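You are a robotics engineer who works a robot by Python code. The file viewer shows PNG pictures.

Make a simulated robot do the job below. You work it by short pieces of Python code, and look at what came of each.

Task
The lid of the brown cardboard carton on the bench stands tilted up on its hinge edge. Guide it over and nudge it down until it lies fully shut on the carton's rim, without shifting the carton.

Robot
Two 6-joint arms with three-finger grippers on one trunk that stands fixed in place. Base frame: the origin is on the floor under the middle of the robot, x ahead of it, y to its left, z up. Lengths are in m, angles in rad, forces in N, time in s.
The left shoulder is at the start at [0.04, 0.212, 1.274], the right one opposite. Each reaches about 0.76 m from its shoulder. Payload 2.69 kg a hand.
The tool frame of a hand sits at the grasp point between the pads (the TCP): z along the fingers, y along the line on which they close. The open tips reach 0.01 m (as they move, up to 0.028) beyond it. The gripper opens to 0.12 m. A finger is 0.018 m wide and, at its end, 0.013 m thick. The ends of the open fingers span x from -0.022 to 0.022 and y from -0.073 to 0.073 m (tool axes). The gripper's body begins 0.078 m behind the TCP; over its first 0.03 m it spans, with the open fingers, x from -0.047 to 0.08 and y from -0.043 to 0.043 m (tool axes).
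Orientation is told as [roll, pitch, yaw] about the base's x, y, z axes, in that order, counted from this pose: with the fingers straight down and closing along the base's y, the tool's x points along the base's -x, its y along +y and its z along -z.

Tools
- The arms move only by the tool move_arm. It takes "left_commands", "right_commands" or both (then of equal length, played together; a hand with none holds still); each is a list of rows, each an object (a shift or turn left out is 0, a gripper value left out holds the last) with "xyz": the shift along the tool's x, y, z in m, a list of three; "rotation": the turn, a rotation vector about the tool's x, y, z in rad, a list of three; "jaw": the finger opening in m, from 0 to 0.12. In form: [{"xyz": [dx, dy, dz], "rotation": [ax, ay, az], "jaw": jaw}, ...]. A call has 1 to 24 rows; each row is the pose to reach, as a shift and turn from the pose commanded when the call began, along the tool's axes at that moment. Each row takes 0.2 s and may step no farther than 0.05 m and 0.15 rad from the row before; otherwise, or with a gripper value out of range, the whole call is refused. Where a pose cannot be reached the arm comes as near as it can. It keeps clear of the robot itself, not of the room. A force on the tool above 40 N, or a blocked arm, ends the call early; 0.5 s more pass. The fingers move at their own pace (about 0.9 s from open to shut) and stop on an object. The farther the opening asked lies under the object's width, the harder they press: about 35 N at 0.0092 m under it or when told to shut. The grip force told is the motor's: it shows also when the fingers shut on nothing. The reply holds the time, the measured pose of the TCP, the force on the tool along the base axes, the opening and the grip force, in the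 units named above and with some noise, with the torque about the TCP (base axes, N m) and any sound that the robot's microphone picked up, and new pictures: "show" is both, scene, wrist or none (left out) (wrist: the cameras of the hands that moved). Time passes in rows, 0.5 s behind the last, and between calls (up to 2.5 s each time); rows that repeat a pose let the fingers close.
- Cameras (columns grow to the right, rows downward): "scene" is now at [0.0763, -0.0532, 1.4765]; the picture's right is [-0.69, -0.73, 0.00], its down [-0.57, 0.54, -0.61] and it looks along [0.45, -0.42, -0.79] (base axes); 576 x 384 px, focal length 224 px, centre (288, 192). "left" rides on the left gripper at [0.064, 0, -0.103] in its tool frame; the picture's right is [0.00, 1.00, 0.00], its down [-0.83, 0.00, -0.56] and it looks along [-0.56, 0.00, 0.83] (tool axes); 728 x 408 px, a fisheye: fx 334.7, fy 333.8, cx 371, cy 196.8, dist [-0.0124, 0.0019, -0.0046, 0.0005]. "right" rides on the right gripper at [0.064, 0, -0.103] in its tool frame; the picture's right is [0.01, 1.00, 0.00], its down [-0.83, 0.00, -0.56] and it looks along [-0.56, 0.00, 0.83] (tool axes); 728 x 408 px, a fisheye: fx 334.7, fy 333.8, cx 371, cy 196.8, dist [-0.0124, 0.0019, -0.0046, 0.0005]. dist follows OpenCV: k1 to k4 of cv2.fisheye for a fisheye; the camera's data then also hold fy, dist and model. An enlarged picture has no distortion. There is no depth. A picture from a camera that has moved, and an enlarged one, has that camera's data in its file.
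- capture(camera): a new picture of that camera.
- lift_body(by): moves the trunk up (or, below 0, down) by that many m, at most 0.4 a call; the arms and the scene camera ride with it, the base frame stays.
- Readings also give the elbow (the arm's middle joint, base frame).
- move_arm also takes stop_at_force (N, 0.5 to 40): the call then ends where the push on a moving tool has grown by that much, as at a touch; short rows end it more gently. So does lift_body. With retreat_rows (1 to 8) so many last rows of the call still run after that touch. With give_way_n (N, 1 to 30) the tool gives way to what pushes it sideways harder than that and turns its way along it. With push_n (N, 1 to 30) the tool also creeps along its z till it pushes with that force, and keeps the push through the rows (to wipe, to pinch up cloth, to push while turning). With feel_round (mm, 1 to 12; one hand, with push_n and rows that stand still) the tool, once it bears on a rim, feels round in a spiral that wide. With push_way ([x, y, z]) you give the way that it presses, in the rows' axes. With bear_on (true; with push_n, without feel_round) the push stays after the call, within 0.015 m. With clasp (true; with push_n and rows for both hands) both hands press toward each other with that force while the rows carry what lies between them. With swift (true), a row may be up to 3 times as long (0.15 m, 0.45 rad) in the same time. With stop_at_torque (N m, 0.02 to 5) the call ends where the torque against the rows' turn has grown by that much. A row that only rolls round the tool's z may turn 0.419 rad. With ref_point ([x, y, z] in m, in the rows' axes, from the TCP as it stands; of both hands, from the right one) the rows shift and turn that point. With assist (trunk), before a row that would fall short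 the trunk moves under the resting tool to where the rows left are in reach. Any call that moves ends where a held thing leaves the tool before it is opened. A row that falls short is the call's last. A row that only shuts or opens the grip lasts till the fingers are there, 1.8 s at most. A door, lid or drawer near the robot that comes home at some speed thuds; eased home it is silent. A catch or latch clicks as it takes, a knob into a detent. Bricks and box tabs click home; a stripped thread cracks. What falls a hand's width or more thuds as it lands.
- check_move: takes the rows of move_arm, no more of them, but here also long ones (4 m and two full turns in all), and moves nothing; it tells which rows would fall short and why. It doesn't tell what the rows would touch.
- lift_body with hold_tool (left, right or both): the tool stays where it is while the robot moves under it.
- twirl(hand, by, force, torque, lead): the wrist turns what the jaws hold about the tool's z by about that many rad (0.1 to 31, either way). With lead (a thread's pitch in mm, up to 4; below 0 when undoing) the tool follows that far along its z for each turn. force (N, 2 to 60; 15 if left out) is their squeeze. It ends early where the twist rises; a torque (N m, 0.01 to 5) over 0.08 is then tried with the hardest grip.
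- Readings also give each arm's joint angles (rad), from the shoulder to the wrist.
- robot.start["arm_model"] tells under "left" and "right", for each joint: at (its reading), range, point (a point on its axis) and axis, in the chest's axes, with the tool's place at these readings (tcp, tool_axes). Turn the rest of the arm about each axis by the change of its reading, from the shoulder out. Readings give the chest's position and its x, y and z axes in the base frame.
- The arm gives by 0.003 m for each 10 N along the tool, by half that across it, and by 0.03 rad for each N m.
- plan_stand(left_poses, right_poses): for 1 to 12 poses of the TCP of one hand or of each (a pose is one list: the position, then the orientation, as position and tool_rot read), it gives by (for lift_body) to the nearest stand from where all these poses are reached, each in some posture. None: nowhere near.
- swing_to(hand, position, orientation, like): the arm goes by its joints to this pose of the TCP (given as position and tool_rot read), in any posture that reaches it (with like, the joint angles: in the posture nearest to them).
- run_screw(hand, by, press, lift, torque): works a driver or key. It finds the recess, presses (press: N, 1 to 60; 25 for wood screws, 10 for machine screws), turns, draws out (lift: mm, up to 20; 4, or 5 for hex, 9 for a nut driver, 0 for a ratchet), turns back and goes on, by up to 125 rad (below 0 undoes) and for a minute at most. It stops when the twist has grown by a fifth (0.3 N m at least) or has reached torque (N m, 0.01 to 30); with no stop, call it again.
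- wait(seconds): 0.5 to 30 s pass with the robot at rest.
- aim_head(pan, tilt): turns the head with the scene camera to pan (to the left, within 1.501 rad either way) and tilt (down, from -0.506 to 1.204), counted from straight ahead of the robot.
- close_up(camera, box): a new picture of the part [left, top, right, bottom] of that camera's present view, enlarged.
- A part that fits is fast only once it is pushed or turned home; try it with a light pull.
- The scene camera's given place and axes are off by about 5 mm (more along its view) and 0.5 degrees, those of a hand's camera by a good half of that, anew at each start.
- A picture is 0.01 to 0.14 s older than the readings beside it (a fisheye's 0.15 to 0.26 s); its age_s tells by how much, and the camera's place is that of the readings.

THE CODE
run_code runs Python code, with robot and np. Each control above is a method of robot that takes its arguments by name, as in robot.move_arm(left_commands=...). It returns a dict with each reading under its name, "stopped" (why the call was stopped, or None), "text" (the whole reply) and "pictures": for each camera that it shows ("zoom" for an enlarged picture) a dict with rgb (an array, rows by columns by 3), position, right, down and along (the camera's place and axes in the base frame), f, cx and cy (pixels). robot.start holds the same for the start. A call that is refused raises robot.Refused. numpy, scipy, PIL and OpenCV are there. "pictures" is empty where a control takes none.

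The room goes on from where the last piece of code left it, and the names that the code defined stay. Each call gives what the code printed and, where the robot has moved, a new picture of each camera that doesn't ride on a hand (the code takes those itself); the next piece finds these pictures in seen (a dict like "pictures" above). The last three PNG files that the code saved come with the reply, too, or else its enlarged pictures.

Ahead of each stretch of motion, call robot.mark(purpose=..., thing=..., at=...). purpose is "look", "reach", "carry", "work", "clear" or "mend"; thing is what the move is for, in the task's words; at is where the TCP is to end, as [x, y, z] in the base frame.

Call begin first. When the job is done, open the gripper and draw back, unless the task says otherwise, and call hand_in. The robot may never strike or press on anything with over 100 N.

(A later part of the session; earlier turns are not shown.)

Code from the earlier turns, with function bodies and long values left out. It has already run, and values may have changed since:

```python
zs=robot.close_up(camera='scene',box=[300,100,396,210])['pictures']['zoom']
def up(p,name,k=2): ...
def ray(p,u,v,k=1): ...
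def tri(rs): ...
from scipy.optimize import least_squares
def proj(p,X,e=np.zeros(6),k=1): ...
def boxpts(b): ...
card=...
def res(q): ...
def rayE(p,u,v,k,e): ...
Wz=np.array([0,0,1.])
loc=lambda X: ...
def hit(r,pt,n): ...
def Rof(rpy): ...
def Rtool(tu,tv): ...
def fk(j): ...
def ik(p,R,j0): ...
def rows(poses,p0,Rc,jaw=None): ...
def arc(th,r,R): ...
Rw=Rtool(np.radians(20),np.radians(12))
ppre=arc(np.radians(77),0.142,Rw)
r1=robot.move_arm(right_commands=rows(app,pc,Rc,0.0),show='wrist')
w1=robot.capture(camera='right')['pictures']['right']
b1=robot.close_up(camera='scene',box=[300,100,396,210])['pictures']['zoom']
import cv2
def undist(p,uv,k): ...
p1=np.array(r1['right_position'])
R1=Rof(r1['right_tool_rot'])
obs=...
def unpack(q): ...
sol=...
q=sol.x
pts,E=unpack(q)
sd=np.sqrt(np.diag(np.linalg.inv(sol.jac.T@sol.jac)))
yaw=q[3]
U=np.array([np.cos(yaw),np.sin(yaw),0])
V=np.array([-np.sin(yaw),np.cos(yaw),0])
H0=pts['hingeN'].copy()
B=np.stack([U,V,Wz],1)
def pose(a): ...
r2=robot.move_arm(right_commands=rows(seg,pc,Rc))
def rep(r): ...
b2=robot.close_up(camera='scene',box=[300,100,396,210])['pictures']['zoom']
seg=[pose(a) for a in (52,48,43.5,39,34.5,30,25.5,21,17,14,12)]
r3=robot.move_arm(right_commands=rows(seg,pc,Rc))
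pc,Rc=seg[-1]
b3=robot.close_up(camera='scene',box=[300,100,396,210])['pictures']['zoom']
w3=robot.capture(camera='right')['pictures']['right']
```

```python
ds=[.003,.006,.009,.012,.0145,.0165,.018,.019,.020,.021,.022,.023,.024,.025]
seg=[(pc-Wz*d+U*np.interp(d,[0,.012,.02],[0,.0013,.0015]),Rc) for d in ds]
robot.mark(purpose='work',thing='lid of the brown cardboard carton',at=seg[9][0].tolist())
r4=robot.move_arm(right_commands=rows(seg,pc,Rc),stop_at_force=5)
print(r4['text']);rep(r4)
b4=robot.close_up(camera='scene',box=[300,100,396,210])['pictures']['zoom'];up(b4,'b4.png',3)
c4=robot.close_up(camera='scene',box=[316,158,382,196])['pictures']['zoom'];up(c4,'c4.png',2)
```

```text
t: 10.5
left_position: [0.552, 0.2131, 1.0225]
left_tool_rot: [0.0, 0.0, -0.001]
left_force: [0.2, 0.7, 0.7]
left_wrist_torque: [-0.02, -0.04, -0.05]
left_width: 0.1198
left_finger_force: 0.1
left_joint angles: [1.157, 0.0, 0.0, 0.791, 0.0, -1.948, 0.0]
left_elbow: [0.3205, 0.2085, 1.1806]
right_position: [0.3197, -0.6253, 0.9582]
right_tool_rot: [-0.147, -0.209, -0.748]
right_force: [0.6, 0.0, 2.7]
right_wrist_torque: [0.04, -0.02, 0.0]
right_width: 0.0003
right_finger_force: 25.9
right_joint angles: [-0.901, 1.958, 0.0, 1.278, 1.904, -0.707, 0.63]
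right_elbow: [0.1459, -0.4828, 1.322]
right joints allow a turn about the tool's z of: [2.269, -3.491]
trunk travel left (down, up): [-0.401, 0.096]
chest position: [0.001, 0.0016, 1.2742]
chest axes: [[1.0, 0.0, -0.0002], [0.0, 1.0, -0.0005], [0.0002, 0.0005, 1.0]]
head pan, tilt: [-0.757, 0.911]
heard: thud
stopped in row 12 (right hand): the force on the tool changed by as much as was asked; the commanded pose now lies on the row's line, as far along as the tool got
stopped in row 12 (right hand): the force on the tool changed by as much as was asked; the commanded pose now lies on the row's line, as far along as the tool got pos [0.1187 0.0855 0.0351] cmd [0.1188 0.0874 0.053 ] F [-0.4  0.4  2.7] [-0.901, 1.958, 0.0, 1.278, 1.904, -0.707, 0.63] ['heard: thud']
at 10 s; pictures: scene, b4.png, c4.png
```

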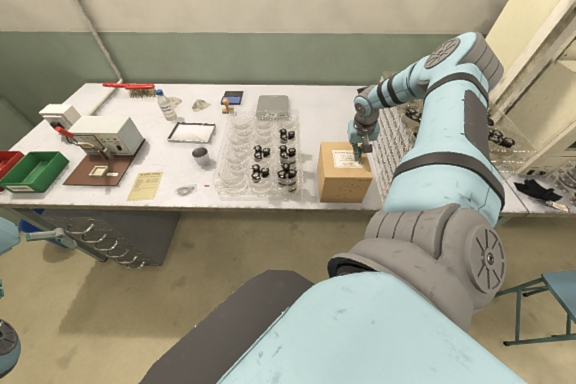

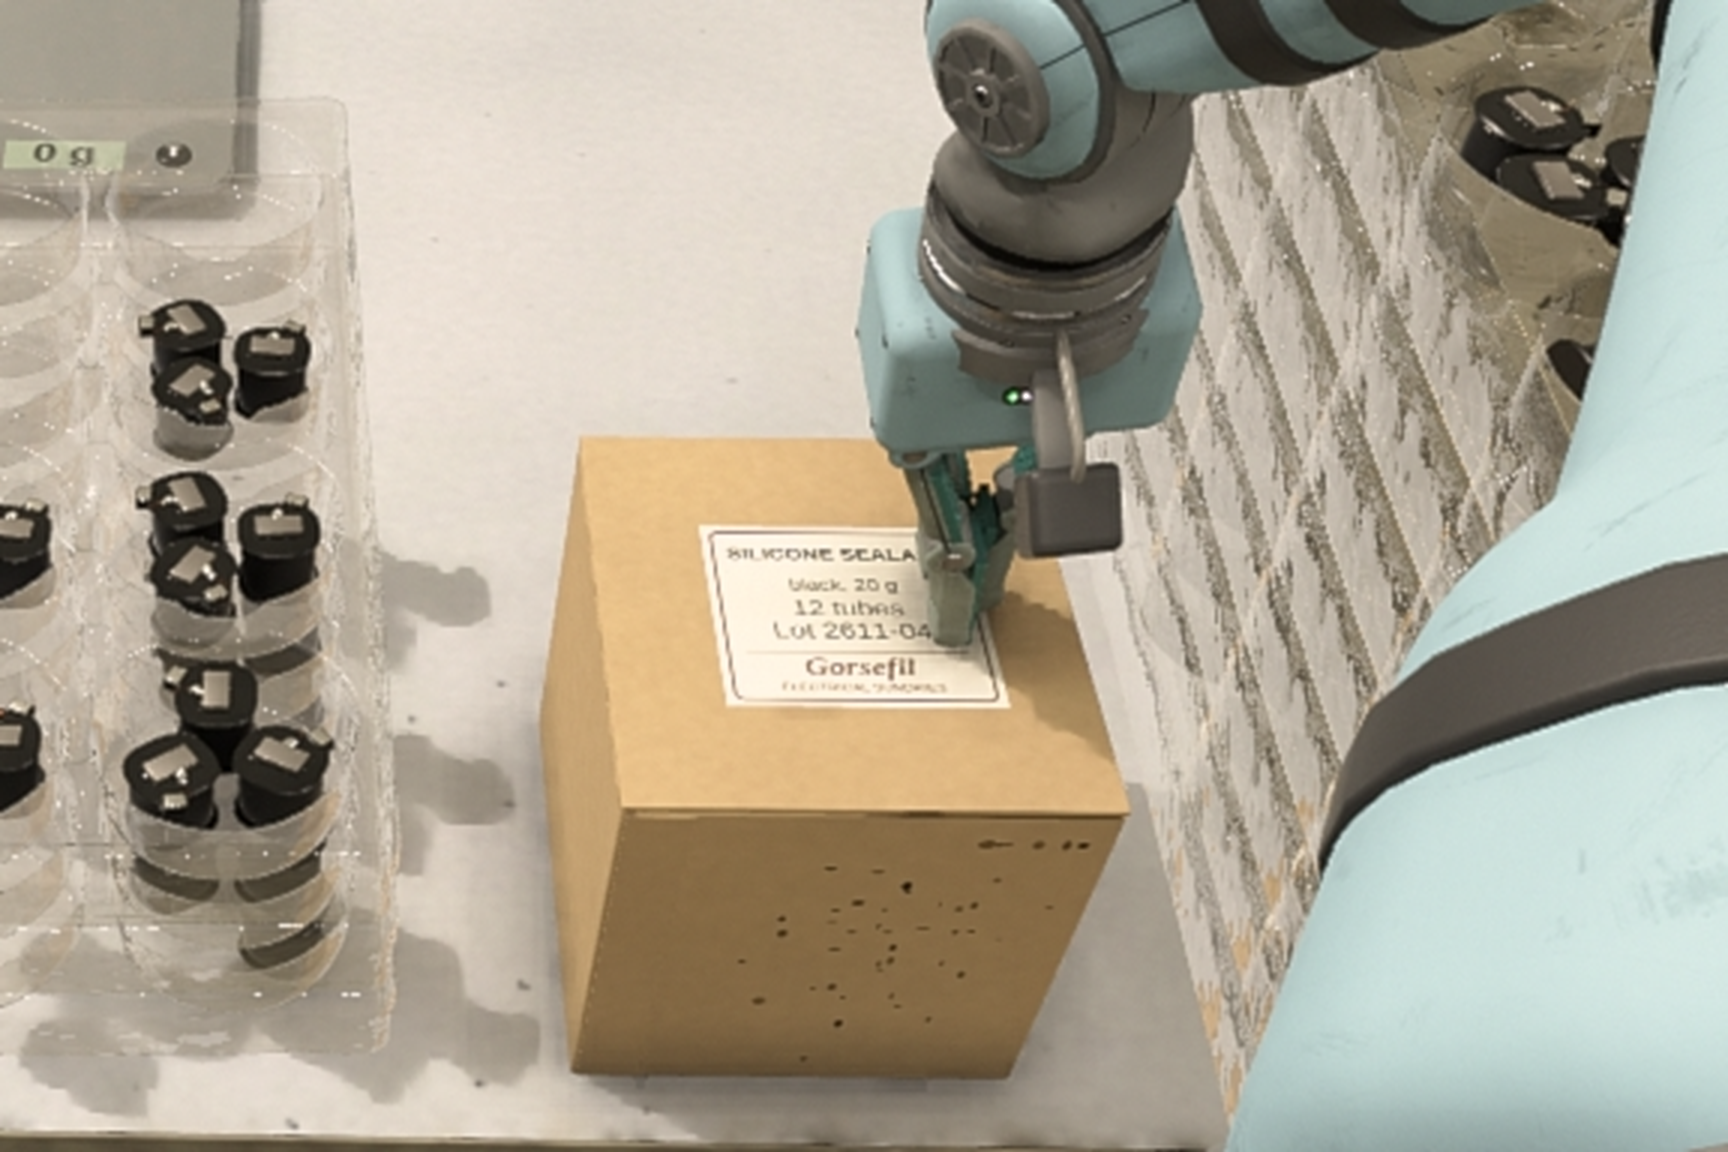

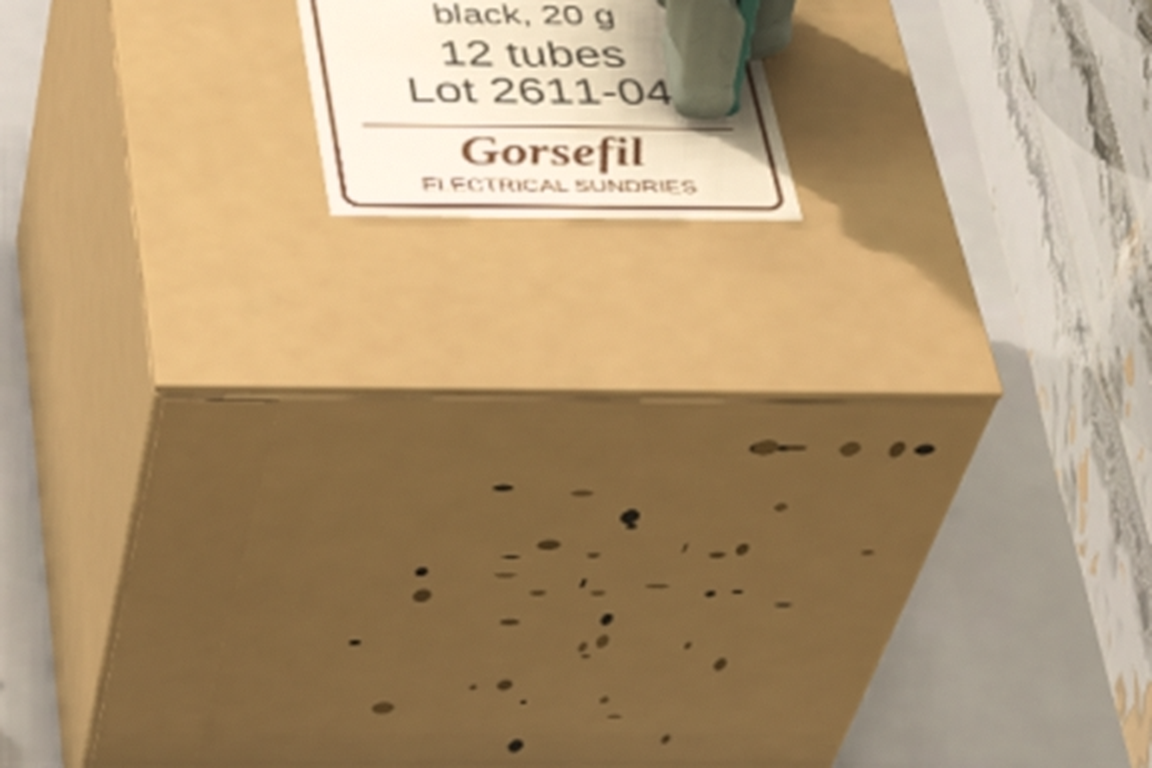

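```python
pc=np.array(r4['right_position'])
pe=H0+B@np.array([0.055,-0.02,0.21]);c1=pc+Wz*0.10
cm=[];n=10
for i in range(1,n+1):
    t=i/n;s_=t*t*(3-2*t)
    p=(1-s_)**2*pc+2*s_*(1-s_)*c1+s_**2*pe
    cm+=rows([(p,Rc)],pc,Rc,0.0 if i<3 else 0.12)
print(robot.check_move(right_commands=cm)['text'])
robot.mark(purpose='clear',thing='lid of the brown cardboard carton',at=pe.tolist())
r5=robot.move_arm(right_commands=cm);pc=pe
rep(r5);print(r5['right_width'])
b5=robot.close_up(camera='scene',box=[300,100,396,210])['pictures']['zoom'];up(b5,'b5.png',3)
c5=robot.close_up(camera='scene',box=[316,158,382,196])['pictures']['zoom'];up(c5,'c5.png',2)
w5=robot.capture(camera='right')['pictures']['right'];up(w5,'w5.png',2)
```

```text
right hand would fall short: row 5, 6, 7, 8, 9, 10 (row 5: the arm can't take that pose from this posture; short by 0.01 m and 0.0 rad; the last pose is in reach with the trunk moved by -0.05 m; with assist the robot looks for a place from which the rows are in reach)
None pos [0.1034 0.0646 0.1239] cmd [ 0.055 -0.02   0.21 ] F [0.3 0.3 0. ] [-0.094, 1.6, 0.0, 1.524, 1.354, -1.424, 0.747] []
0.1199
at 13 s; pictures: scene, b5.png, c5.png, w5.png
```

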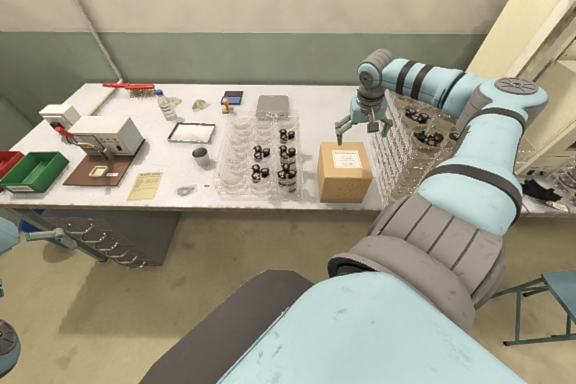

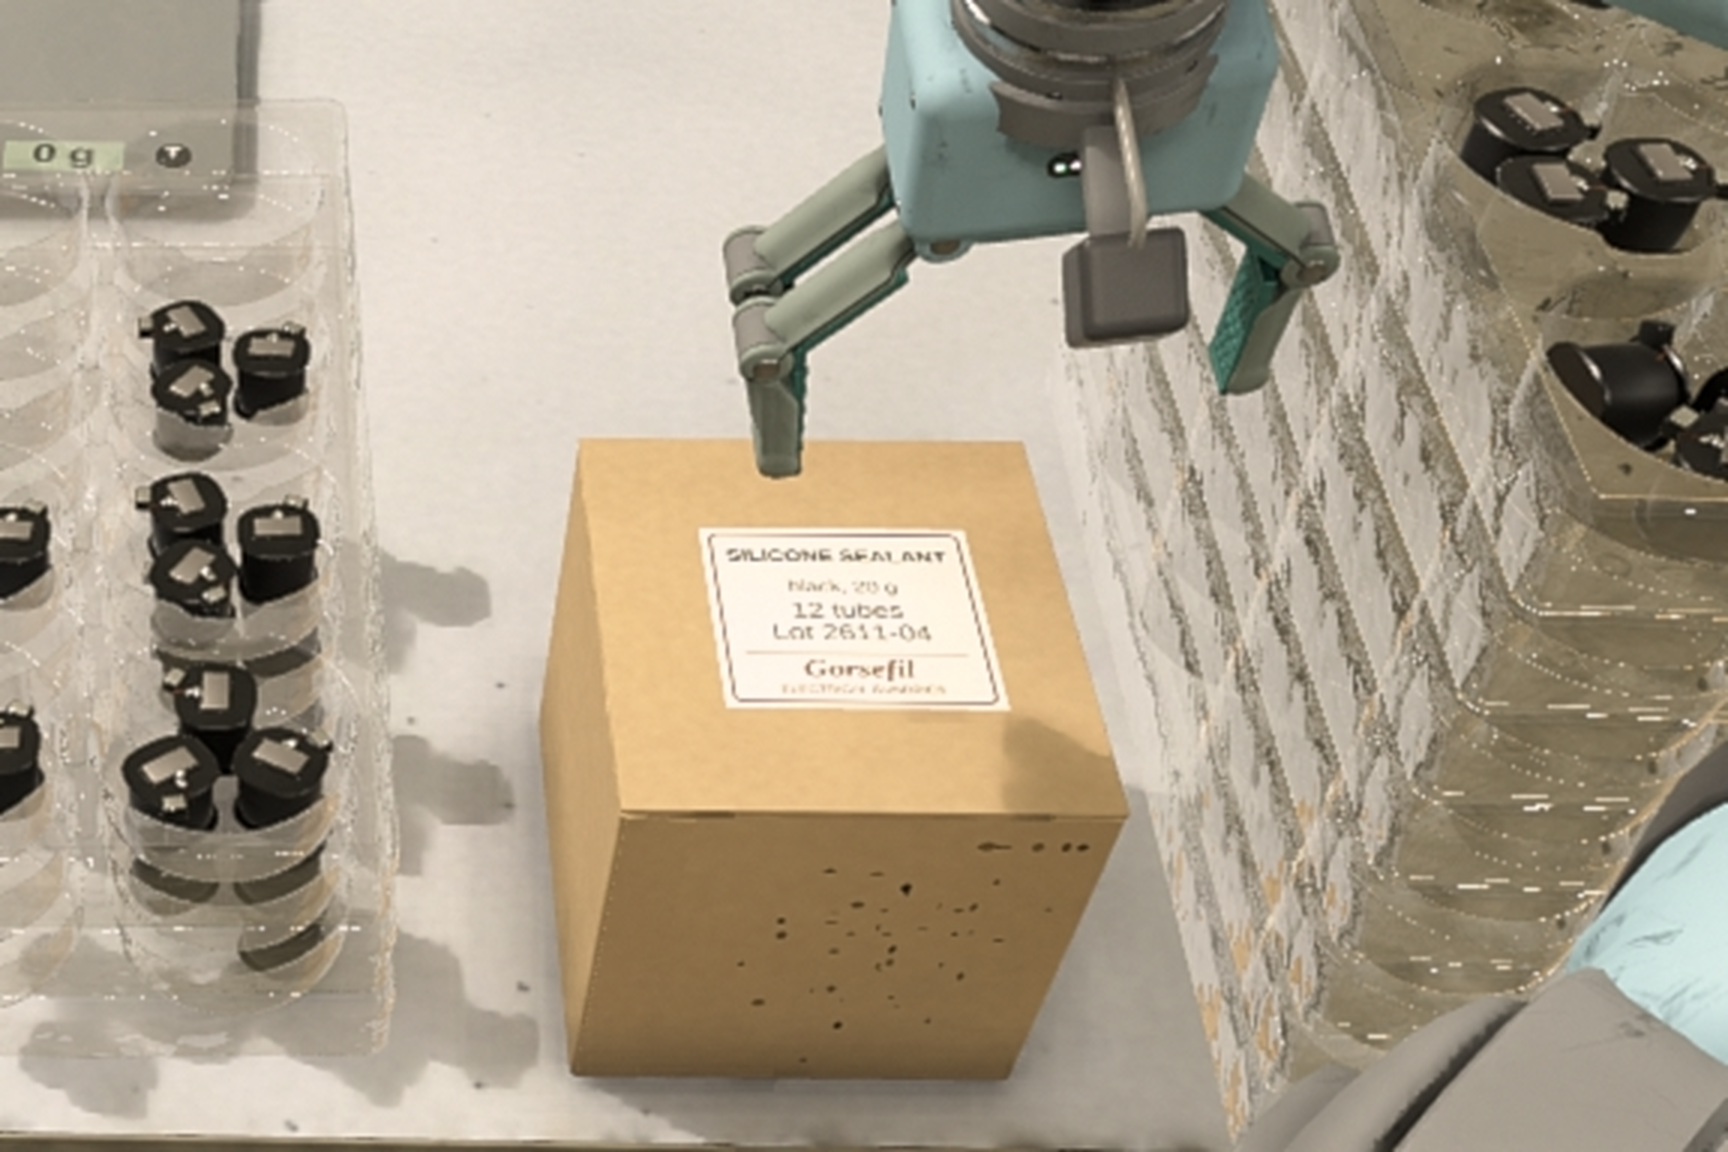

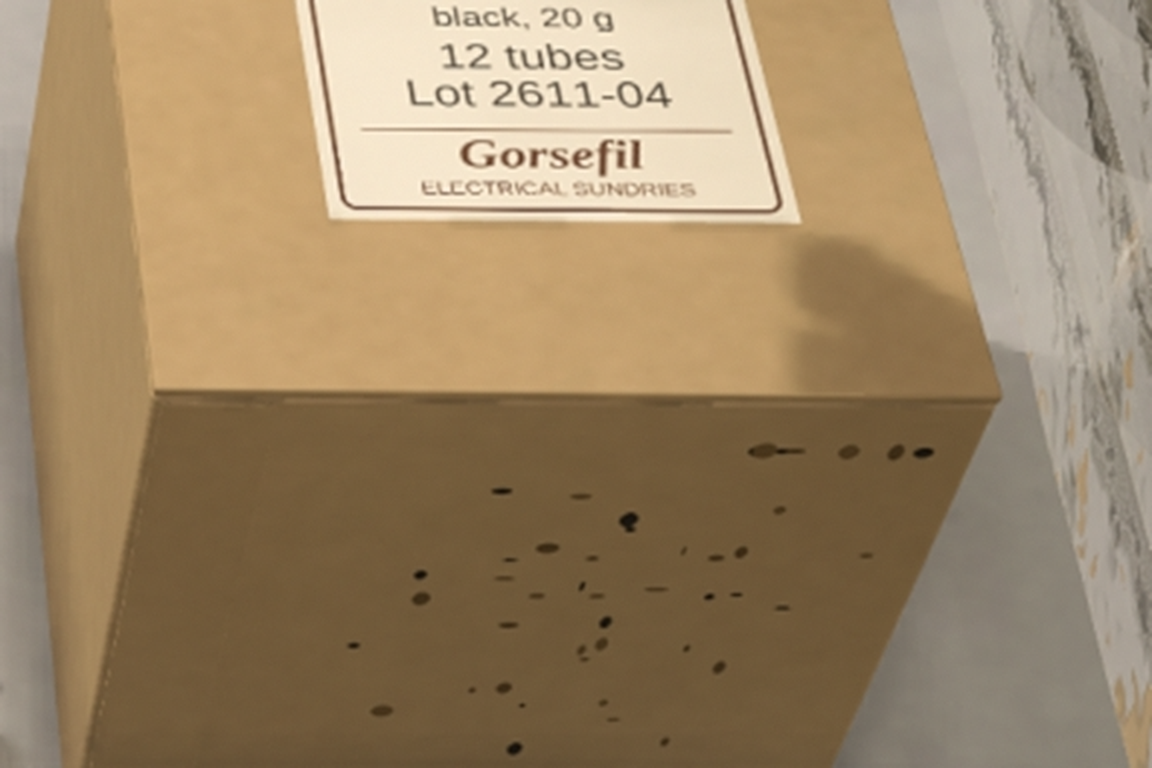

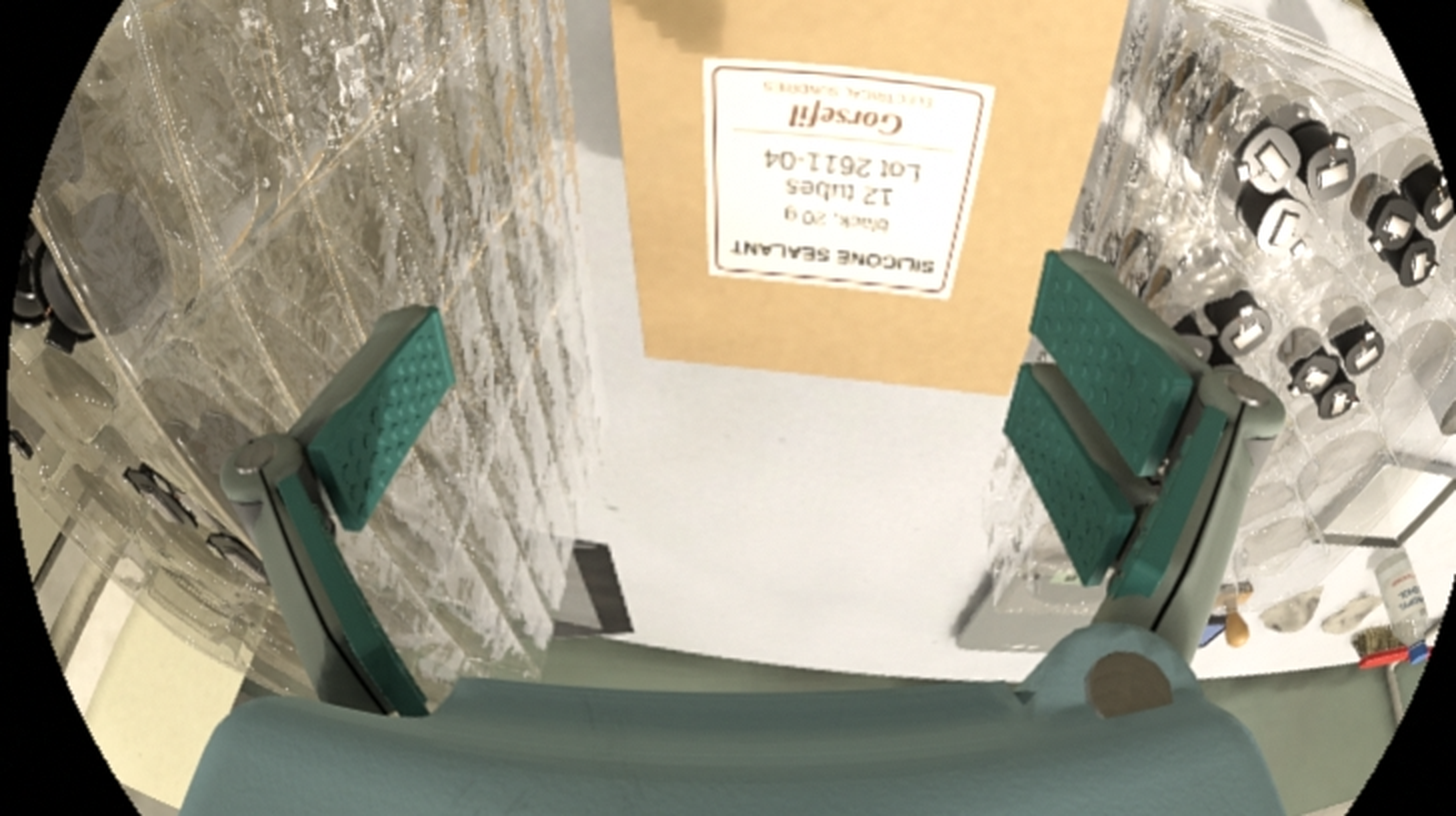

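```python
print(r5['text'].split('head pan')[1])
p5=np.array(r5['right_position']);R5=Rof(r5['right_tool_rot'])
for t in ([.022,.073,.01],[-.022,.073,.01],[.009,-.073,.01],[.009,-.083,-.04]): print('finger',loc(p5+R5@np.array(t)).round(3))
print('elbow',loc(r5['right_elbow']).round(3))
x=loc(hit(rayE(b5,1128,815,3,E[0]),H0,V));print('lid corner',x.round(4),np.degrees(np.arctan2(x[2],x[0])).round(2))
g=lambda p,b:cv2.cvtColor(p['rgb'],cv2.COLOR_RGB2GRAY)[b[1]:b[3],b[0]:b[2]].astype(np.float32)
for name,bx in (('carton',(235,278,335,350)),('low trays',(35,90,120,280)),('tall trays',(480,20,570,90))):
    A_,B_=g(zs,bx),g(b5,bx)
    print(name,cv2.phaseCorrelate(A_-A_.mean(),B_-B_.mean(),cv2.createHanningWindow(A_.shape[::-1],cv2.CV_32F)))
```

```text
, tilt: [-0.757, 0.909]
finger [0.033 0.045 0.099]
finger [0.032 0.088 0.108]
finger [0.177 0.058 0.123]
finger [0.18  0.048 0.173]
elbow [ 0.21  -0.18   0.357]
lid corner [ 0.1597 -0.      0.0014] 0.49
carton ((-0.018305784603676045, 0.3875173358293509), 0.8692439145512051)
low trays ((-0.011370126371019751, 0.5225425002523991), 0.9607242425282796)
tall trays ((-0.3470367863596522, 0.7227961997353844), 1.0233302198810341)
at 13 s; pictures: none, as the robot has not moved
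```

Request:
hand_in()

```text
Handed in.
```

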